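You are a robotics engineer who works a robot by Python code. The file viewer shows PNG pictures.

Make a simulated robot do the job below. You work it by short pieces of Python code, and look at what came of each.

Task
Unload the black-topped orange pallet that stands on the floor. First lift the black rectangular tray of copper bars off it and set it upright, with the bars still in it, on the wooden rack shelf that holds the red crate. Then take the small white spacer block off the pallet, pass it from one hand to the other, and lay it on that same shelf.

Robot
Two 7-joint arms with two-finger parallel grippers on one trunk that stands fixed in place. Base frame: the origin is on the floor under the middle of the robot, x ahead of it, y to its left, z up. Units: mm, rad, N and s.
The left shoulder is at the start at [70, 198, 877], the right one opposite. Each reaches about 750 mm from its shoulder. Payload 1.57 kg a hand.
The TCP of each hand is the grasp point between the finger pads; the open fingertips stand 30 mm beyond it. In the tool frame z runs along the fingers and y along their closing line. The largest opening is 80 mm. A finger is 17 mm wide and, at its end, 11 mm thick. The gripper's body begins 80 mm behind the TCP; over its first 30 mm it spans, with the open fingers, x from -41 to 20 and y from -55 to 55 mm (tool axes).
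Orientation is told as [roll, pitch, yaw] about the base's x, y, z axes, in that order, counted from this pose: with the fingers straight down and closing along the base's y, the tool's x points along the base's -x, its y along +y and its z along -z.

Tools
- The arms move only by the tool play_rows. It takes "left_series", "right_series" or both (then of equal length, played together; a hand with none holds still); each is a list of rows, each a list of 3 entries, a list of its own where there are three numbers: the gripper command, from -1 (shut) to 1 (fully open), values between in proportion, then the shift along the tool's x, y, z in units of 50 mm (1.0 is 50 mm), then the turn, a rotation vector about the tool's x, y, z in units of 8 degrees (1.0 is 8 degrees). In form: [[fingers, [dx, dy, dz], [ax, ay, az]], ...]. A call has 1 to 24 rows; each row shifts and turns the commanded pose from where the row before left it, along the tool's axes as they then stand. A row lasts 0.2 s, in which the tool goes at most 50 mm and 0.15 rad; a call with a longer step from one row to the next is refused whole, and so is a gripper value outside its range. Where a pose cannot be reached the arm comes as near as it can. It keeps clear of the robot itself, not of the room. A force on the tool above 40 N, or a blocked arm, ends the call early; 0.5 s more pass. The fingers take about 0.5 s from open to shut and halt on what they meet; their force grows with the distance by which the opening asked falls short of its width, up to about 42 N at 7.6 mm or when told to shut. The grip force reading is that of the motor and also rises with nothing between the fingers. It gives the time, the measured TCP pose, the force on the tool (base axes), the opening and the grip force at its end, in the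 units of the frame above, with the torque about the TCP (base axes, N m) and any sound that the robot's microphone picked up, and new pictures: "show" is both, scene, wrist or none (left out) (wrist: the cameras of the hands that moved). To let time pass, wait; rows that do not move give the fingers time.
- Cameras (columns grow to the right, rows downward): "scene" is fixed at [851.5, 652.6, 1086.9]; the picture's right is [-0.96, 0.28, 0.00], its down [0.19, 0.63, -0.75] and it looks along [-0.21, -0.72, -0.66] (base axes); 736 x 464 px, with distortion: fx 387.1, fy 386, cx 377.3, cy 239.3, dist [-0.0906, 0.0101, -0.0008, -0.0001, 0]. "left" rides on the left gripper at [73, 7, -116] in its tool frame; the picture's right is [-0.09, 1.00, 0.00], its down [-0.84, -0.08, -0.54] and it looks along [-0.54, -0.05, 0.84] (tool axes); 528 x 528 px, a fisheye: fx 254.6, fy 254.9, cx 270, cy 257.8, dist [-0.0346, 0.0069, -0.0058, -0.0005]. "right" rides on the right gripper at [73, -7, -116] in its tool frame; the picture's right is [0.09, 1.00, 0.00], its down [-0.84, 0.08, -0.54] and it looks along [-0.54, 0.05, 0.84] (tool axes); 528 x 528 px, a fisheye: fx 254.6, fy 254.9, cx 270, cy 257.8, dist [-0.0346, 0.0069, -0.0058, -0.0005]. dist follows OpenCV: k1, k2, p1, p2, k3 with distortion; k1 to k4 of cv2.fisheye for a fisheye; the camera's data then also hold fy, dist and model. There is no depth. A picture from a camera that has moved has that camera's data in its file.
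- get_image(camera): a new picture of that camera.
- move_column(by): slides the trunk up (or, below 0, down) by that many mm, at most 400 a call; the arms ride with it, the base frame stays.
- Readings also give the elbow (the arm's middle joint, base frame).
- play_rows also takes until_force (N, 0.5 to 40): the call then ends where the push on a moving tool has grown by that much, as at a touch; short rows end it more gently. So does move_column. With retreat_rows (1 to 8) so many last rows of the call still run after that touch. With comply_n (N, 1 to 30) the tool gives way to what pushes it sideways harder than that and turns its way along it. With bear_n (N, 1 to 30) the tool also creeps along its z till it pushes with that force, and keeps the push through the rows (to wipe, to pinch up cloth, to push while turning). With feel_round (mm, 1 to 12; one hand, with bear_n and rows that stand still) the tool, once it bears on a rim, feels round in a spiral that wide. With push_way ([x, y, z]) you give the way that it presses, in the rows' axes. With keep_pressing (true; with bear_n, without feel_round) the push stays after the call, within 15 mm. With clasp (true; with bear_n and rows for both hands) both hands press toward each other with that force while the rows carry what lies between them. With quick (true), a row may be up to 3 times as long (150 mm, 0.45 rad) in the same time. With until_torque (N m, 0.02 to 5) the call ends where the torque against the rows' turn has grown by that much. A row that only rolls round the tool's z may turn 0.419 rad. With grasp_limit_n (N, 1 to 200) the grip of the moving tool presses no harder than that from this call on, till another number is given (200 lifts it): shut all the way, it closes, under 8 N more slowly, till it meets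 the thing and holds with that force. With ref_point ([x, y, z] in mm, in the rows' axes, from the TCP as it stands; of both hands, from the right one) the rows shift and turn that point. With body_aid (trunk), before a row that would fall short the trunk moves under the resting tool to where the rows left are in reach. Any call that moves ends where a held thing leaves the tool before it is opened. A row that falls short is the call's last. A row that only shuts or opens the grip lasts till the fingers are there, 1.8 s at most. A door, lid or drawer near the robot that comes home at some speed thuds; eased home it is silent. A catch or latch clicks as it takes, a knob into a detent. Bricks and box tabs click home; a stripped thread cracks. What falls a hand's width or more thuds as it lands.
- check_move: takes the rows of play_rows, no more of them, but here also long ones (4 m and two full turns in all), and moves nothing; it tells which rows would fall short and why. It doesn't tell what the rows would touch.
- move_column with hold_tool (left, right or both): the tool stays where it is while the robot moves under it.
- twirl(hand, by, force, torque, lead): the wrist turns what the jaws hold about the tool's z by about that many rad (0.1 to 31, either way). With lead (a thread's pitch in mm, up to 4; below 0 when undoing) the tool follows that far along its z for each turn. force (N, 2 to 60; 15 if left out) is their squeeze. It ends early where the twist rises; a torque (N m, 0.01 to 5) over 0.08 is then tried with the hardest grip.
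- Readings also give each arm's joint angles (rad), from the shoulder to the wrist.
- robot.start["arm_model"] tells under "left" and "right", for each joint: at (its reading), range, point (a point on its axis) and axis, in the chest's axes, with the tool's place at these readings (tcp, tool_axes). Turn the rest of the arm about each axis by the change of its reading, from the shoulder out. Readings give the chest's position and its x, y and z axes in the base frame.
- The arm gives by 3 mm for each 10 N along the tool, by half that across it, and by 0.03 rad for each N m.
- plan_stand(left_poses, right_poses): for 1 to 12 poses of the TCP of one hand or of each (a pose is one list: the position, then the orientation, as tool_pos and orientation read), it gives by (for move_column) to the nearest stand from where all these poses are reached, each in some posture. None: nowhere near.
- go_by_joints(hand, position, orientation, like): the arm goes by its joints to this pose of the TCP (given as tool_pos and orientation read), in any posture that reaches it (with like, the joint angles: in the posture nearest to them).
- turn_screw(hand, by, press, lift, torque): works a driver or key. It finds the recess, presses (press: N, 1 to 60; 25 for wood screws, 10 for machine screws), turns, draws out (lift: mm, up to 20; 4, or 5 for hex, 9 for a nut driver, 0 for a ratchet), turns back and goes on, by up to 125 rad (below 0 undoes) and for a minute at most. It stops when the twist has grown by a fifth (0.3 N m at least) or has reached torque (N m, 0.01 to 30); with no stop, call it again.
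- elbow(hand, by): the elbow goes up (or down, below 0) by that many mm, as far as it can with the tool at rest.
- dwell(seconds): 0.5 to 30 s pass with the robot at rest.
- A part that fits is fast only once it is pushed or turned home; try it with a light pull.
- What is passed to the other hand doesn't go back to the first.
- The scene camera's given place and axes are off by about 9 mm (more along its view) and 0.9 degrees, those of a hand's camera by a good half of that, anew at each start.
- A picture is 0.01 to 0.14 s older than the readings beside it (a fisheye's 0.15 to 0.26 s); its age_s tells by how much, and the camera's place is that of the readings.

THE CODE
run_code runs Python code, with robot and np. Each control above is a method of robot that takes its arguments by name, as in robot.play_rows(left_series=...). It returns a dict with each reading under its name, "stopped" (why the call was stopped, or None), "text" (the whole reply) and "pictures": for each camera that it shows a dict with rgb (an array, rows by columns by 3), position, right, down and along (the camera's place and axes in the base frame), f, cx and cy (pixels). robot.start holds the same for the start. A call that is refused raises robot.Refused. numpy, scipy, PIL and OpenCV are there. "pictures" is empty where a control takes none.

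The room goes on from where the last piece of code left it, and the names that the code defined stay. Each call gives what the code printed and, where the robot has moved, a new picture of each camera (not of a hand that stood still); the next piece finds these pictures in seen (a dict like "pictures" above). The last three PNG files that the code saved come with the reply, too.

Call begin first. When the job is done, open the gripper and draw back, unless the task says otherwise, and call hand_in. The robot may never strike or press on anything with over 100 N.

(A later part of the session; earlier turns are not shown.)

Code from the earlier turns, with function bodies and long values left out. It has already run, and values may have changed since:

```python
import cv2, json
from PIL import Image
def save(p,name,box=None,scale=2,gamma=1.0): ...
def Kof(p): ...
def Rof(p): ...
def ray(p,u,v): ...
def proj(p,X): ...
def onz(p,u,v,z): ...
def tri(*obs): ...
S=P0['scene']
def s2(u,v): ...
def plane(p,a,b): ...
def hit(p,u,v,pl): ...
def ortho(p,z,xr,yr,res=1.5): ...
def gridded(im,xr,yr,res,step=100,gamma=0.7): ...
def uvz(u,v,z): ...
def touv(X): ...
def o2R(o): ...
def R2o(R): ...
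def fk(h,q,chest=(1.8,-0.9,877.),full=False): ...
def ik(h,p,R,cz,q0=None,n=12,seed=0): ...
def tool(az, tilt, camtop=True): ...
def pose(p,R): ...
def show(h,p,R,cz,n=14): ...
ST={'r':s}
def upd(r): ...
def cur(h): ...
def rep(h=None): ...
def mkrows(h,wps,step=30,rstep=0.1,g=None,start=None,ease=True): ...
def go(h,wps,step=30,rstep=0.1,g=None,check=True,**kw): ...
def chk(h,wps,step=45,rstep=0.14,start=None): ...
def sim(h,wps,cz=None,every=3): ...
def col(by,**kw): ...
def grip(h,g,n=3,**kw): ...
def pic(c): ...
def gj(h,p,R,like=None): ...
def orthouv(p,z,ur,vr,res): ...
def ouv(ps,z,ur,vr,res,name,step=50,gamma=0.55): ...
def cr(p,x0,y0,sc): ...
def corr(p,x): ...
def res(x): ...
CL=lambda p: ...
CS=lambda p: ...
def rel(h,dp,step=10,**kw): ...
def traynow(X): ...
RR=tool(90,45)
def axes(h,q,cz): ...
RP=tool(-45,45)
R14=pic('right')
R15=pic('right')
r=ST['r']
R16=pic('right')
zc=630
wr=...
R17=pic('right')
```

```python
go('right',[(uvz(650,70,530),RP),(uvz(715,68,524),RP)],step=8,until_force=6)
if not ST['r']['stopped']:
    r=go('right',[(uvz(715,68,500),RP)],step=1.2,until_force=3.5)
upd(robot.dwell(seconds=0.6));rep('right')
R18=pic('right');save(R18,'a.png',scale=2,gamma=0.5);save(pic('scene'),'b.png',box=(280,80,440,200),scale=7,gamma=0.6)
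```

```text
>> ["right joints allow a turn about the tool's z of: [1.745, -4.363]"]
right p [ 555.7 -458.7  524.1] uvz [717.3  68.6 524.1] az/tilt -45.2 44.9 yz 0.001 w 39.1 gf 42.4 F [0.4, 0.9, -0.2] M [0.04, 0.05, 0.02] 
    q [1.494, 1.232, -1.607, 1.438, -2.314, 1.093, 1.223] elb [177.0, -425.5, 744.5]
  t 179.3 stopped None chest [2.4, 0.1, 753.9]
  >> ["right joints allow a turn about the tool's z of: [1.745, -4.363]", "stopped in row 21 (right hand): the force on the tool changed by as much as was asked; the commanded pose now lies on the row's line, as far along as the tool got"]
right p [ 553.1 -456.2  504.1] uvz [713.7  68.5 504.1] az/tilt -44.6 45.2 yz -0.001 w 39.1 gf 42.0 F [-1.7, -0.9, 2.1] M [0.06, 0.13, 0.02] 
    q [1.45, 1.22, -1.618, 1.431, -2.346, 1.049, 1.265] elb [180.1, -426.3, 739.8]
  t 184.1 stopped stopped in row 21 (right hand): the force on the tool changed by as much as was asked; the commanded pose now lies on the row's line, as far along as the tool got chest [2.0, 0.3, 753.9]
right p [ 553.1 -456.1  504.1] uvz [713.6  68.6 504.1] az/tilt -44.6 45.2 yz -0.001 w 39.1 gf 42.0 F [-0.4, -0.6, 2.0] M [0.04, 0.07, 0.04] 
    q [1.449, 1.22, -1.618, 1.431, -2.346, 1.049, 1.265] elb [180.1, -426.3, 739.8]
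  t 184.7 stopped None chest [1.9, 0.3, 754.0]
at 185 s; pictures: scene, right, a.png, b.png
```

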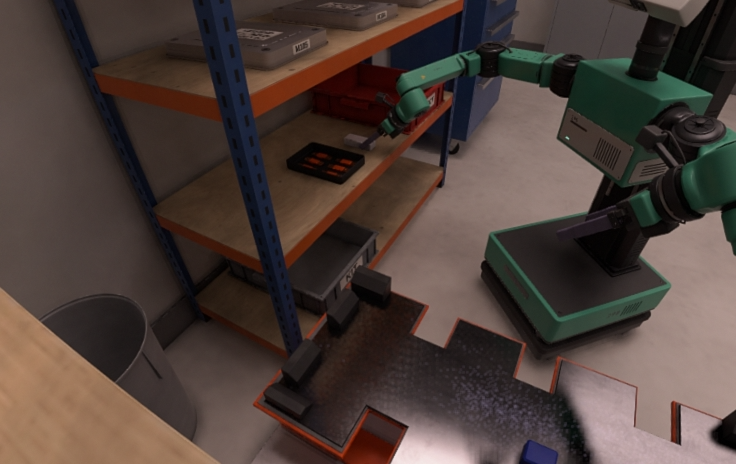

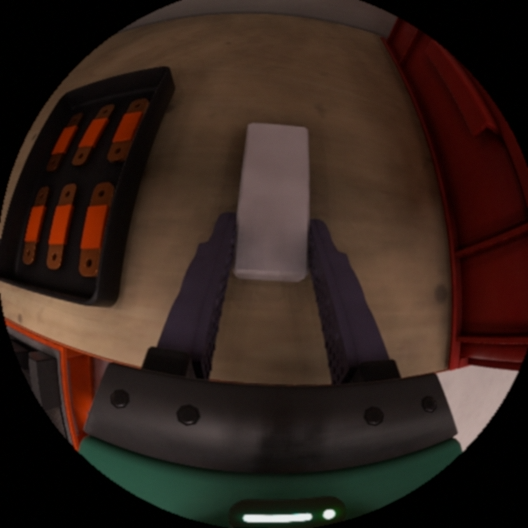

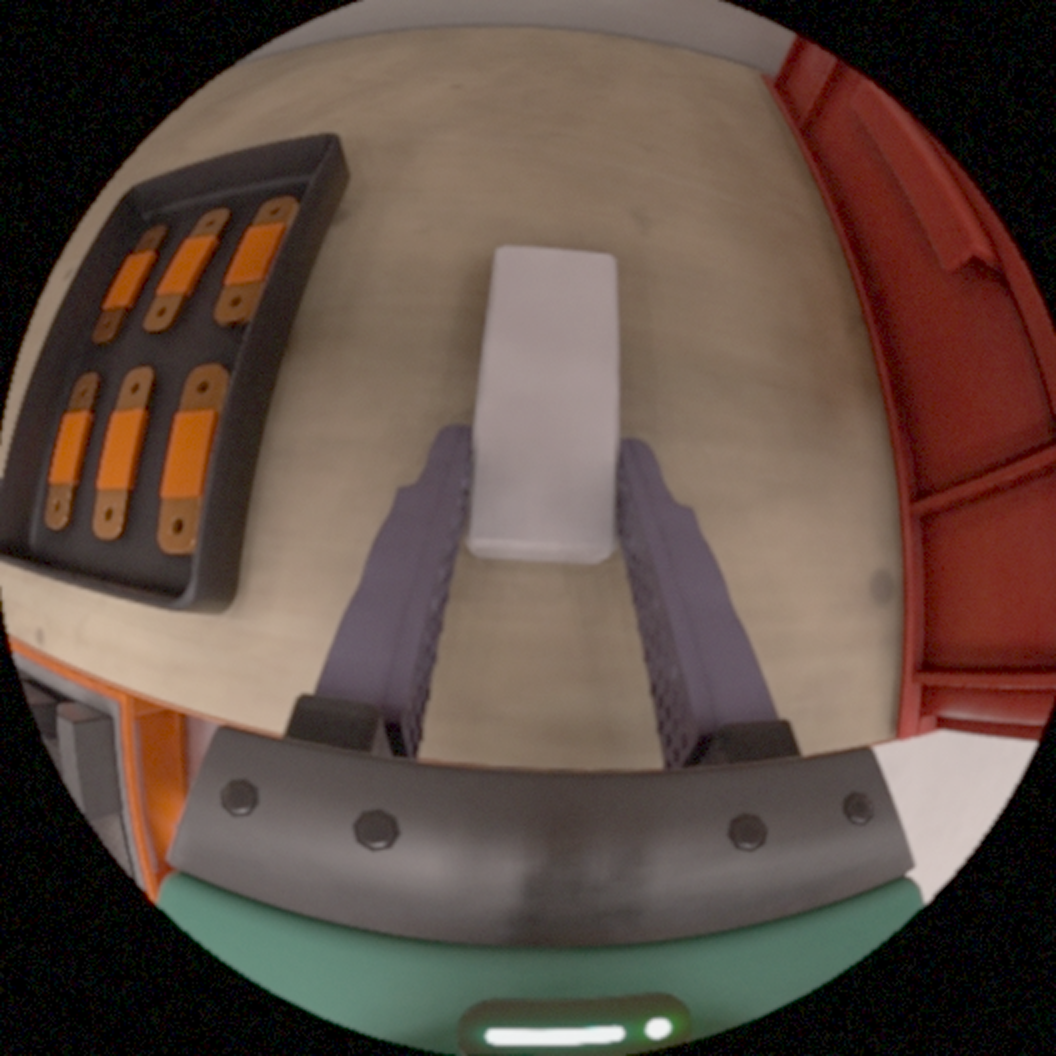

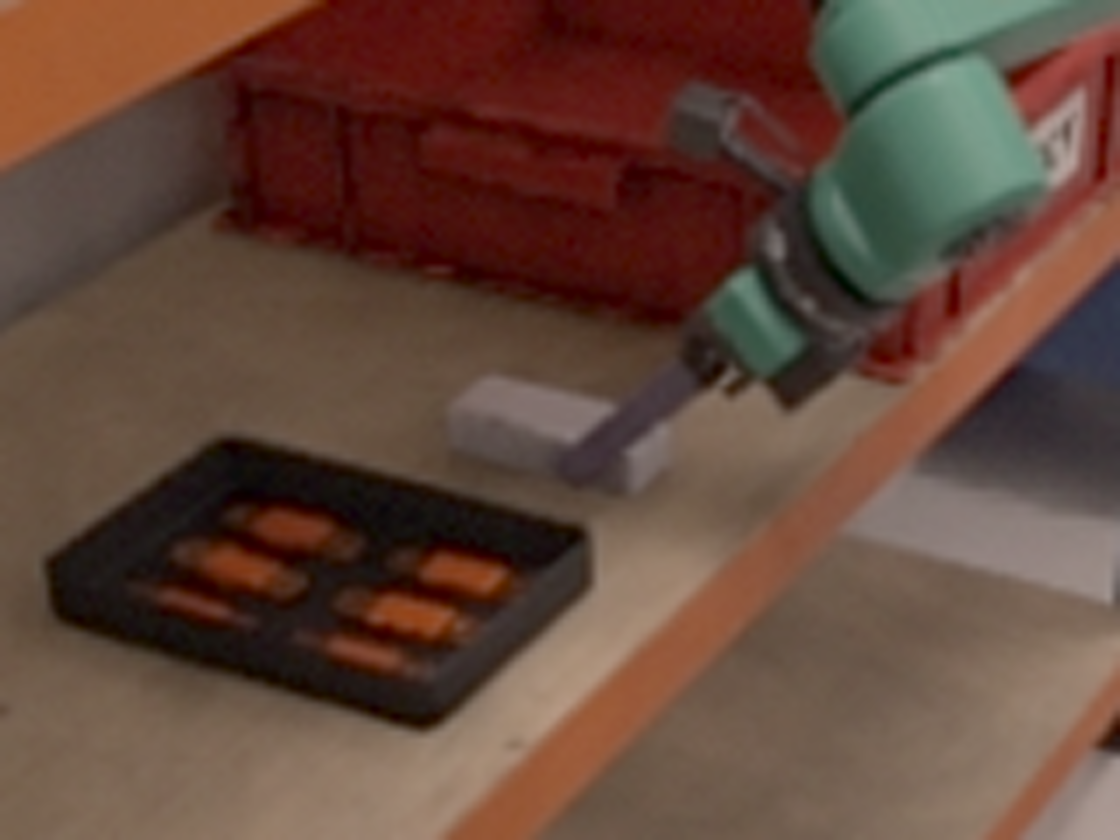

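```python
rel('right',[0,0,0.5],step=1)
grip('right',0.2,2);grip('right',0.65,3)
upd(robot.dwell(seconds=0.5))
go('right',[(uvz(680,68,538),RP)],step=6)
go('right',[(uvz(610,80,555),RP),(uvz(520,150,600),RP)],step=15,g=1.0)
grip('left',1.0,2)
r=upd(robot.dwell(seconds=2.0));print([l for l in r['text'].split('\n') if not l.startswith(('left_','right_'))])
R19=pic('right');save(R19,'a.png',scale=2,gamma=0.6);S6=pic('scene');save(S6,'b.png',scale=2,gamma=0.7)
df=np.abs(cv2.GaussianBlur(S6['rgb'],(3,3),0).astype(int)-cv2.GaussianBlur(S['rgb'],(3,3),0).astype(int)).max(2)
Image.fromarray(cv2.resize(np.clip(df*5,0,255).astype(np.uint8),None,fx=1.5,fy=1.5)).save('c.png')
```

```text
>> ["right joints allow a turn about the tool's z of: [1.745, -4.363]"]
right p [ 552.4 -456.4  504.4] uvz [713.3  67.9 504.4] az/tilt -44.8 45.1 yz -0.0 w 39.1 gf 42.3 F [-0.8, -0.8, 0.6] M [0.06, 0.07, 0.0] 
    q [1.45, 1.225, -1.618, 1.436, -2.346, 1.049, 1.265] elb [179.4, -424.6, 741.0]
  t 185.3 stopped None chest [2.2, 0.2, 753.9]
right p [ 552.6 -455.9  504.7] uvz [713.1  68.4 504.7] az/tilt -44.6 45.4 yz -0.001 w 48.2 gf 0.2 F [-0.8, -0.2, -0.5] M [0.0, -0.04, -0.01] 
    q [1.449, 1.225, -1.618, 1.44, -2.353, 1.049, 1.272] elb [179.4, -424.6, 741.0]
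  t 186.1 stopped None chest [2.2, 0.2, 754.0]
right p [ 553.  -458.1  504.8] uvz [715.   67.1 504.8] az/tilt -44.6 45.4 yz -0.001 w 66.4 gf 0.0 F [0.0, -0.3, 0.9] M [-0.04, -0.01, 0.01] 
    q [1.45, 1.225, -1.616, 1.436, -2.351, 1.049, 1.267] elb [179.4, -424.6, 741.0]
  t 187.5 stopped None chest [2.2, 0.2, 754.0]
  >> ["right joints allow a turn about the tool's z of: [1.745, -4.363]"]
right p [ 529.  -431.3  537.5] uvz [679.   69.1 537.5] az/tilt -45.3 45.0 yz 0.002 w 66.4 gf 0.1 F [0.2, 0.9, -0.2] M [-0.01, -0.01, -0.01] 
    q [1.503, 1.304, -1.58, 1.641, -2.346, 1.208, 1.297] elb [163.8, -433.5, 750.3]
  t 190.3 stopped None chest [2.2, 0.2, 754.0]
  >> ["right joints allow a turn about the tool's z of: [1.396, -4.887]"]
right p [ 472.6 -261.9  601.9] uvz [519.4 149.  601.9] az/tilt -45.1 44.9 yz -0.003 w 80.3 gf 0.1 F [-0.1, 0.9, 0.9] M [0.05, 0.05, -0.04] 
    q [1.618, 1.058, -1.499, 2.03, -2.288, 1.765, 1.646] elb [215.6, -402.5, 761.9]
  t 193.6 stopped None chest [2.4, 0.6, 754.4]
left p [419.9 310.4 720.6] uvz [ 77.4 516.4 720.6] az/tilt -75.1 39.9 yz 0.001 w 80.1 gf 0.1 F [-1.0, 0.5, -0.3] M [-0.01, 0.02, -0.01] 
    q [1.115, 1.426, -0.733, 1.421, -1.012, 1.724, -1.18] elb [126.5, 444.3, 748.8]
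  t 194.3 stopped None chest [2.0, 1.4, 755.3]
['t: 196.3', 'trunk travel left (down, up): [-328.0, 612.0]', 'chest position: [2.0, 1.4, 755.3]', 'chest axes: [[1.0, 0.0, -0.0022], [0.0, 1.0, -0.0006], [0.0022, 0.0006, 1.0]]']
at 196 s; pictures: scene, right, left, a.png, b.png, c.png
```

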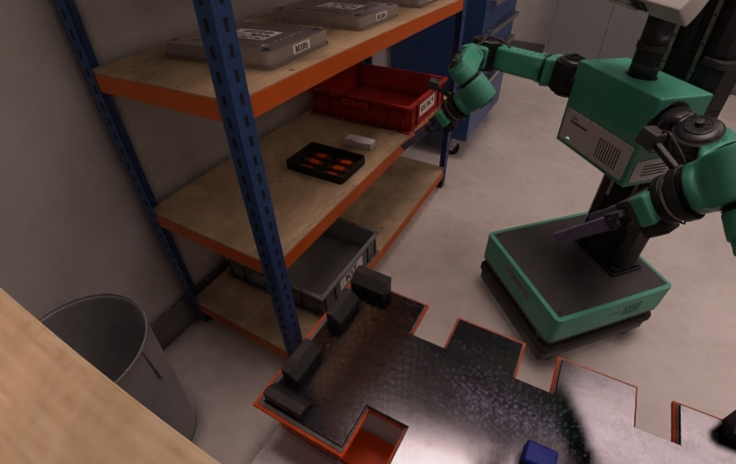

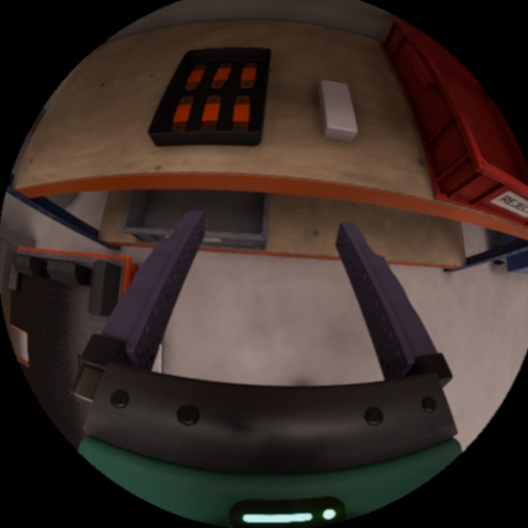

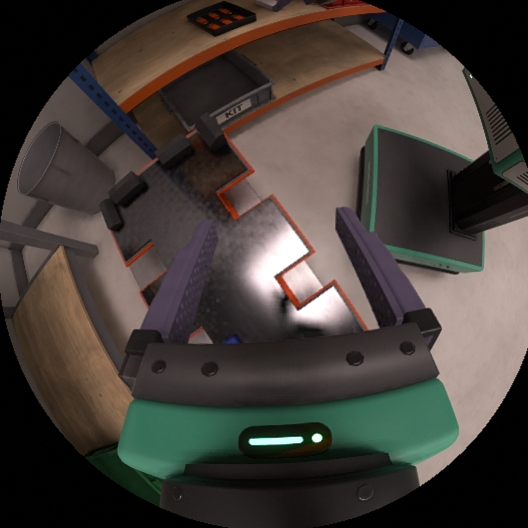

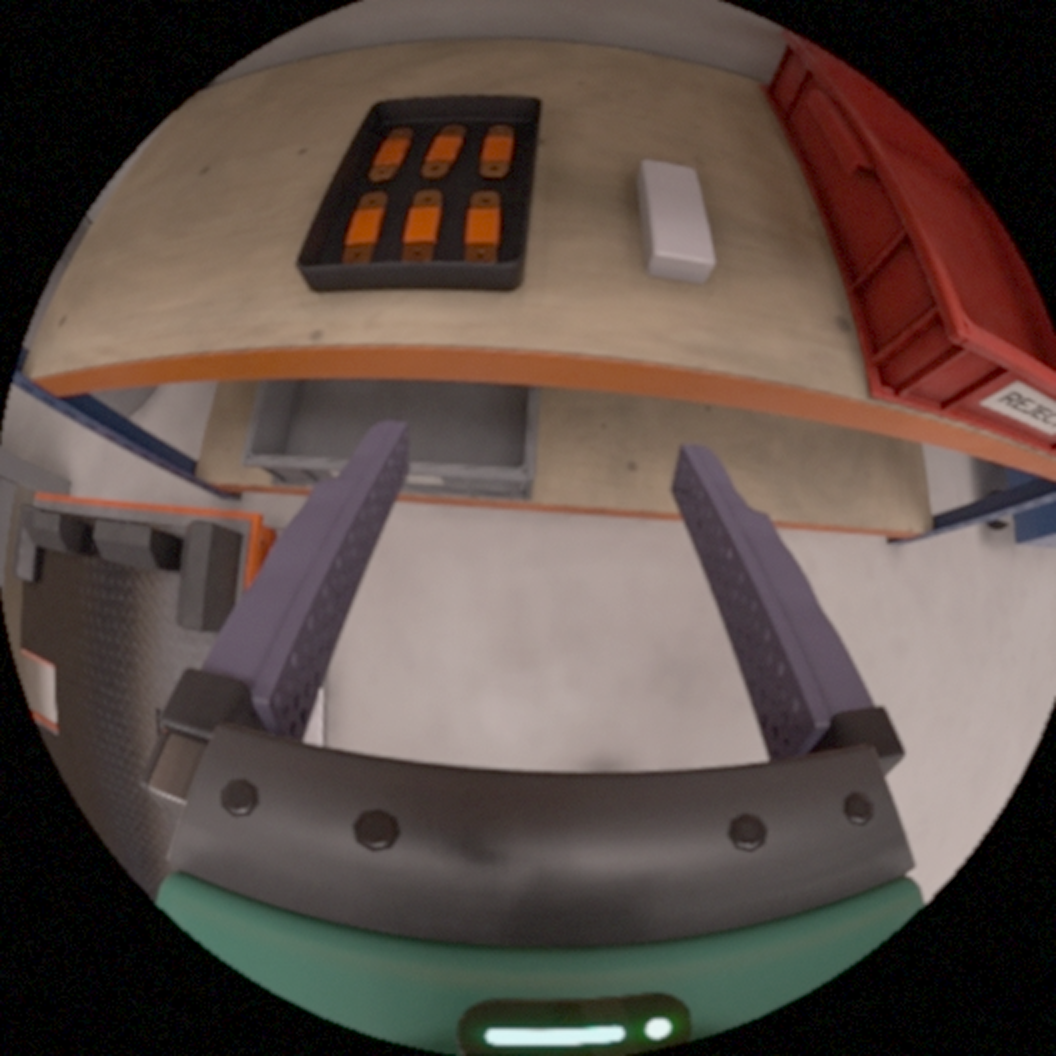

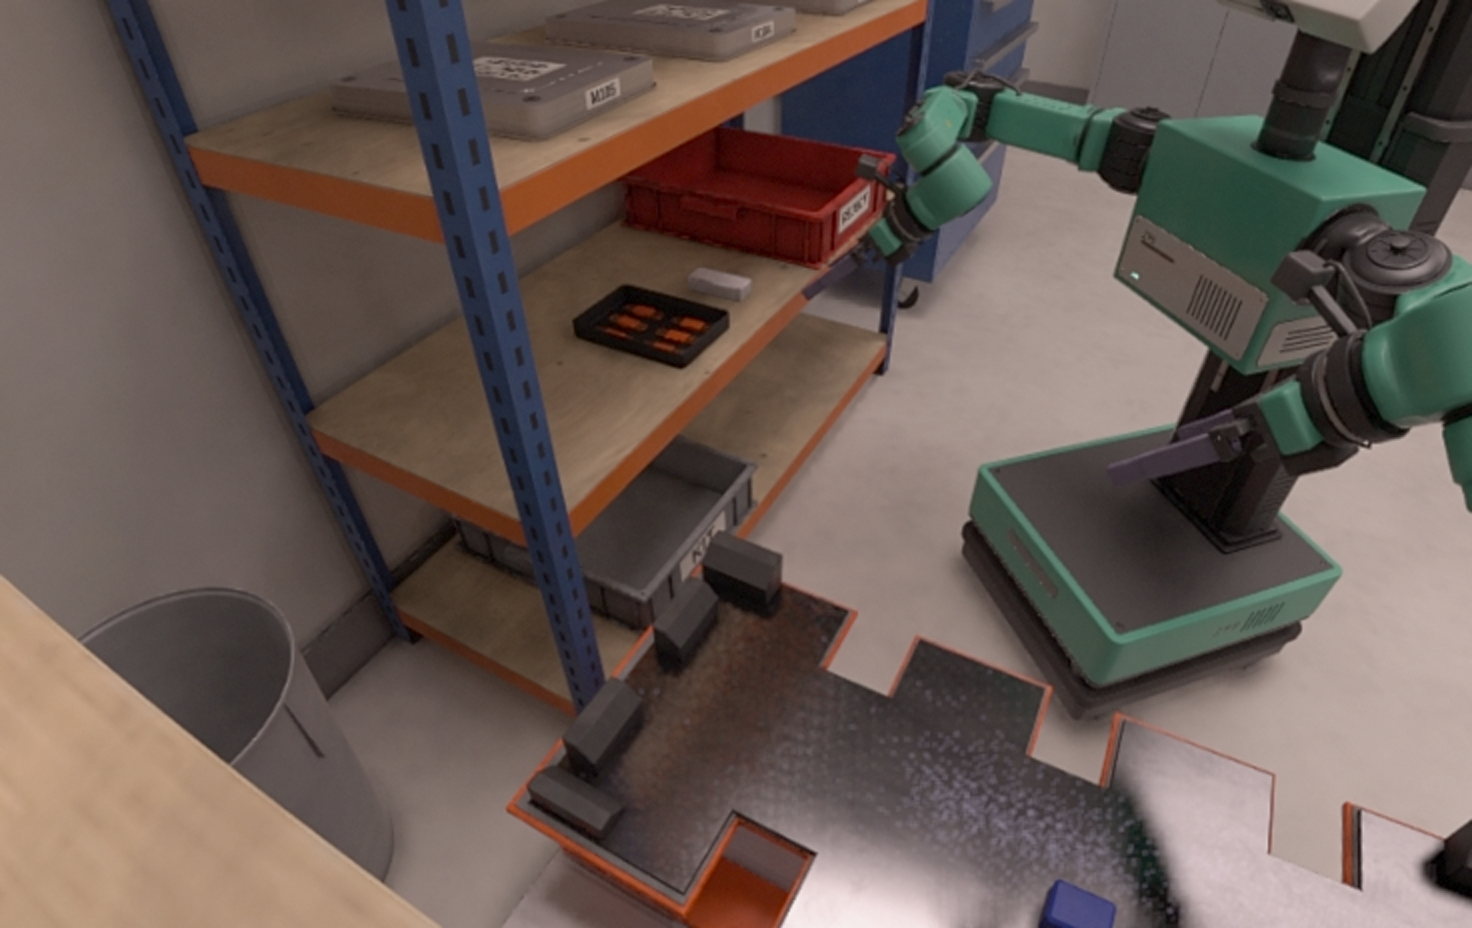

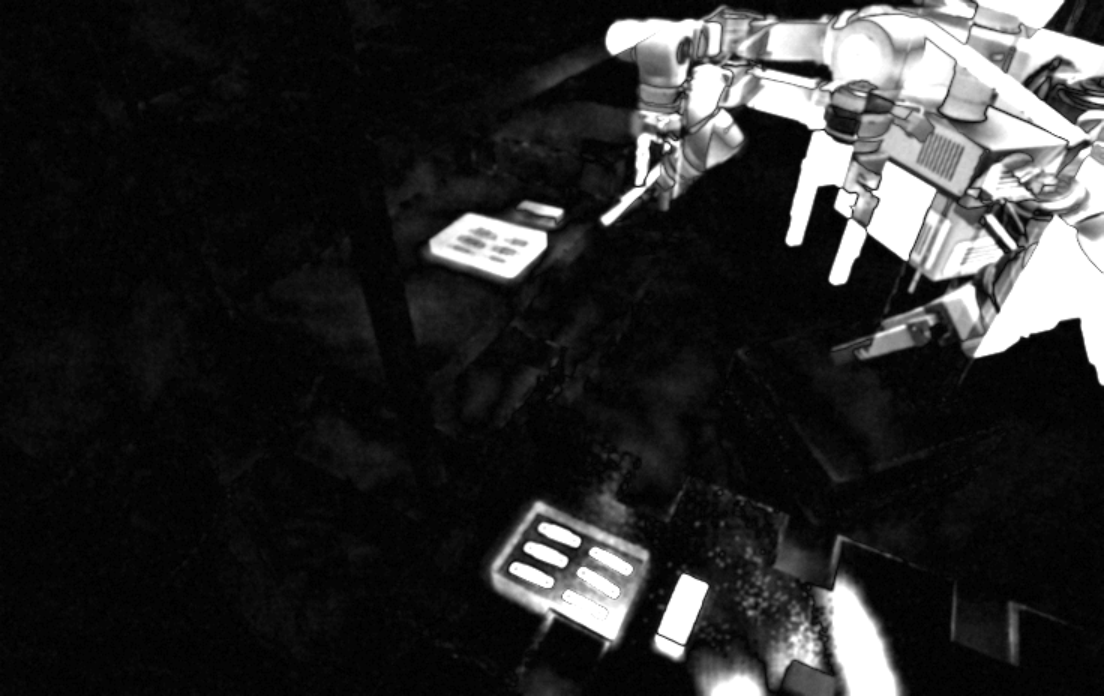

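Request:
hand_in()

```text
Handed in.
```

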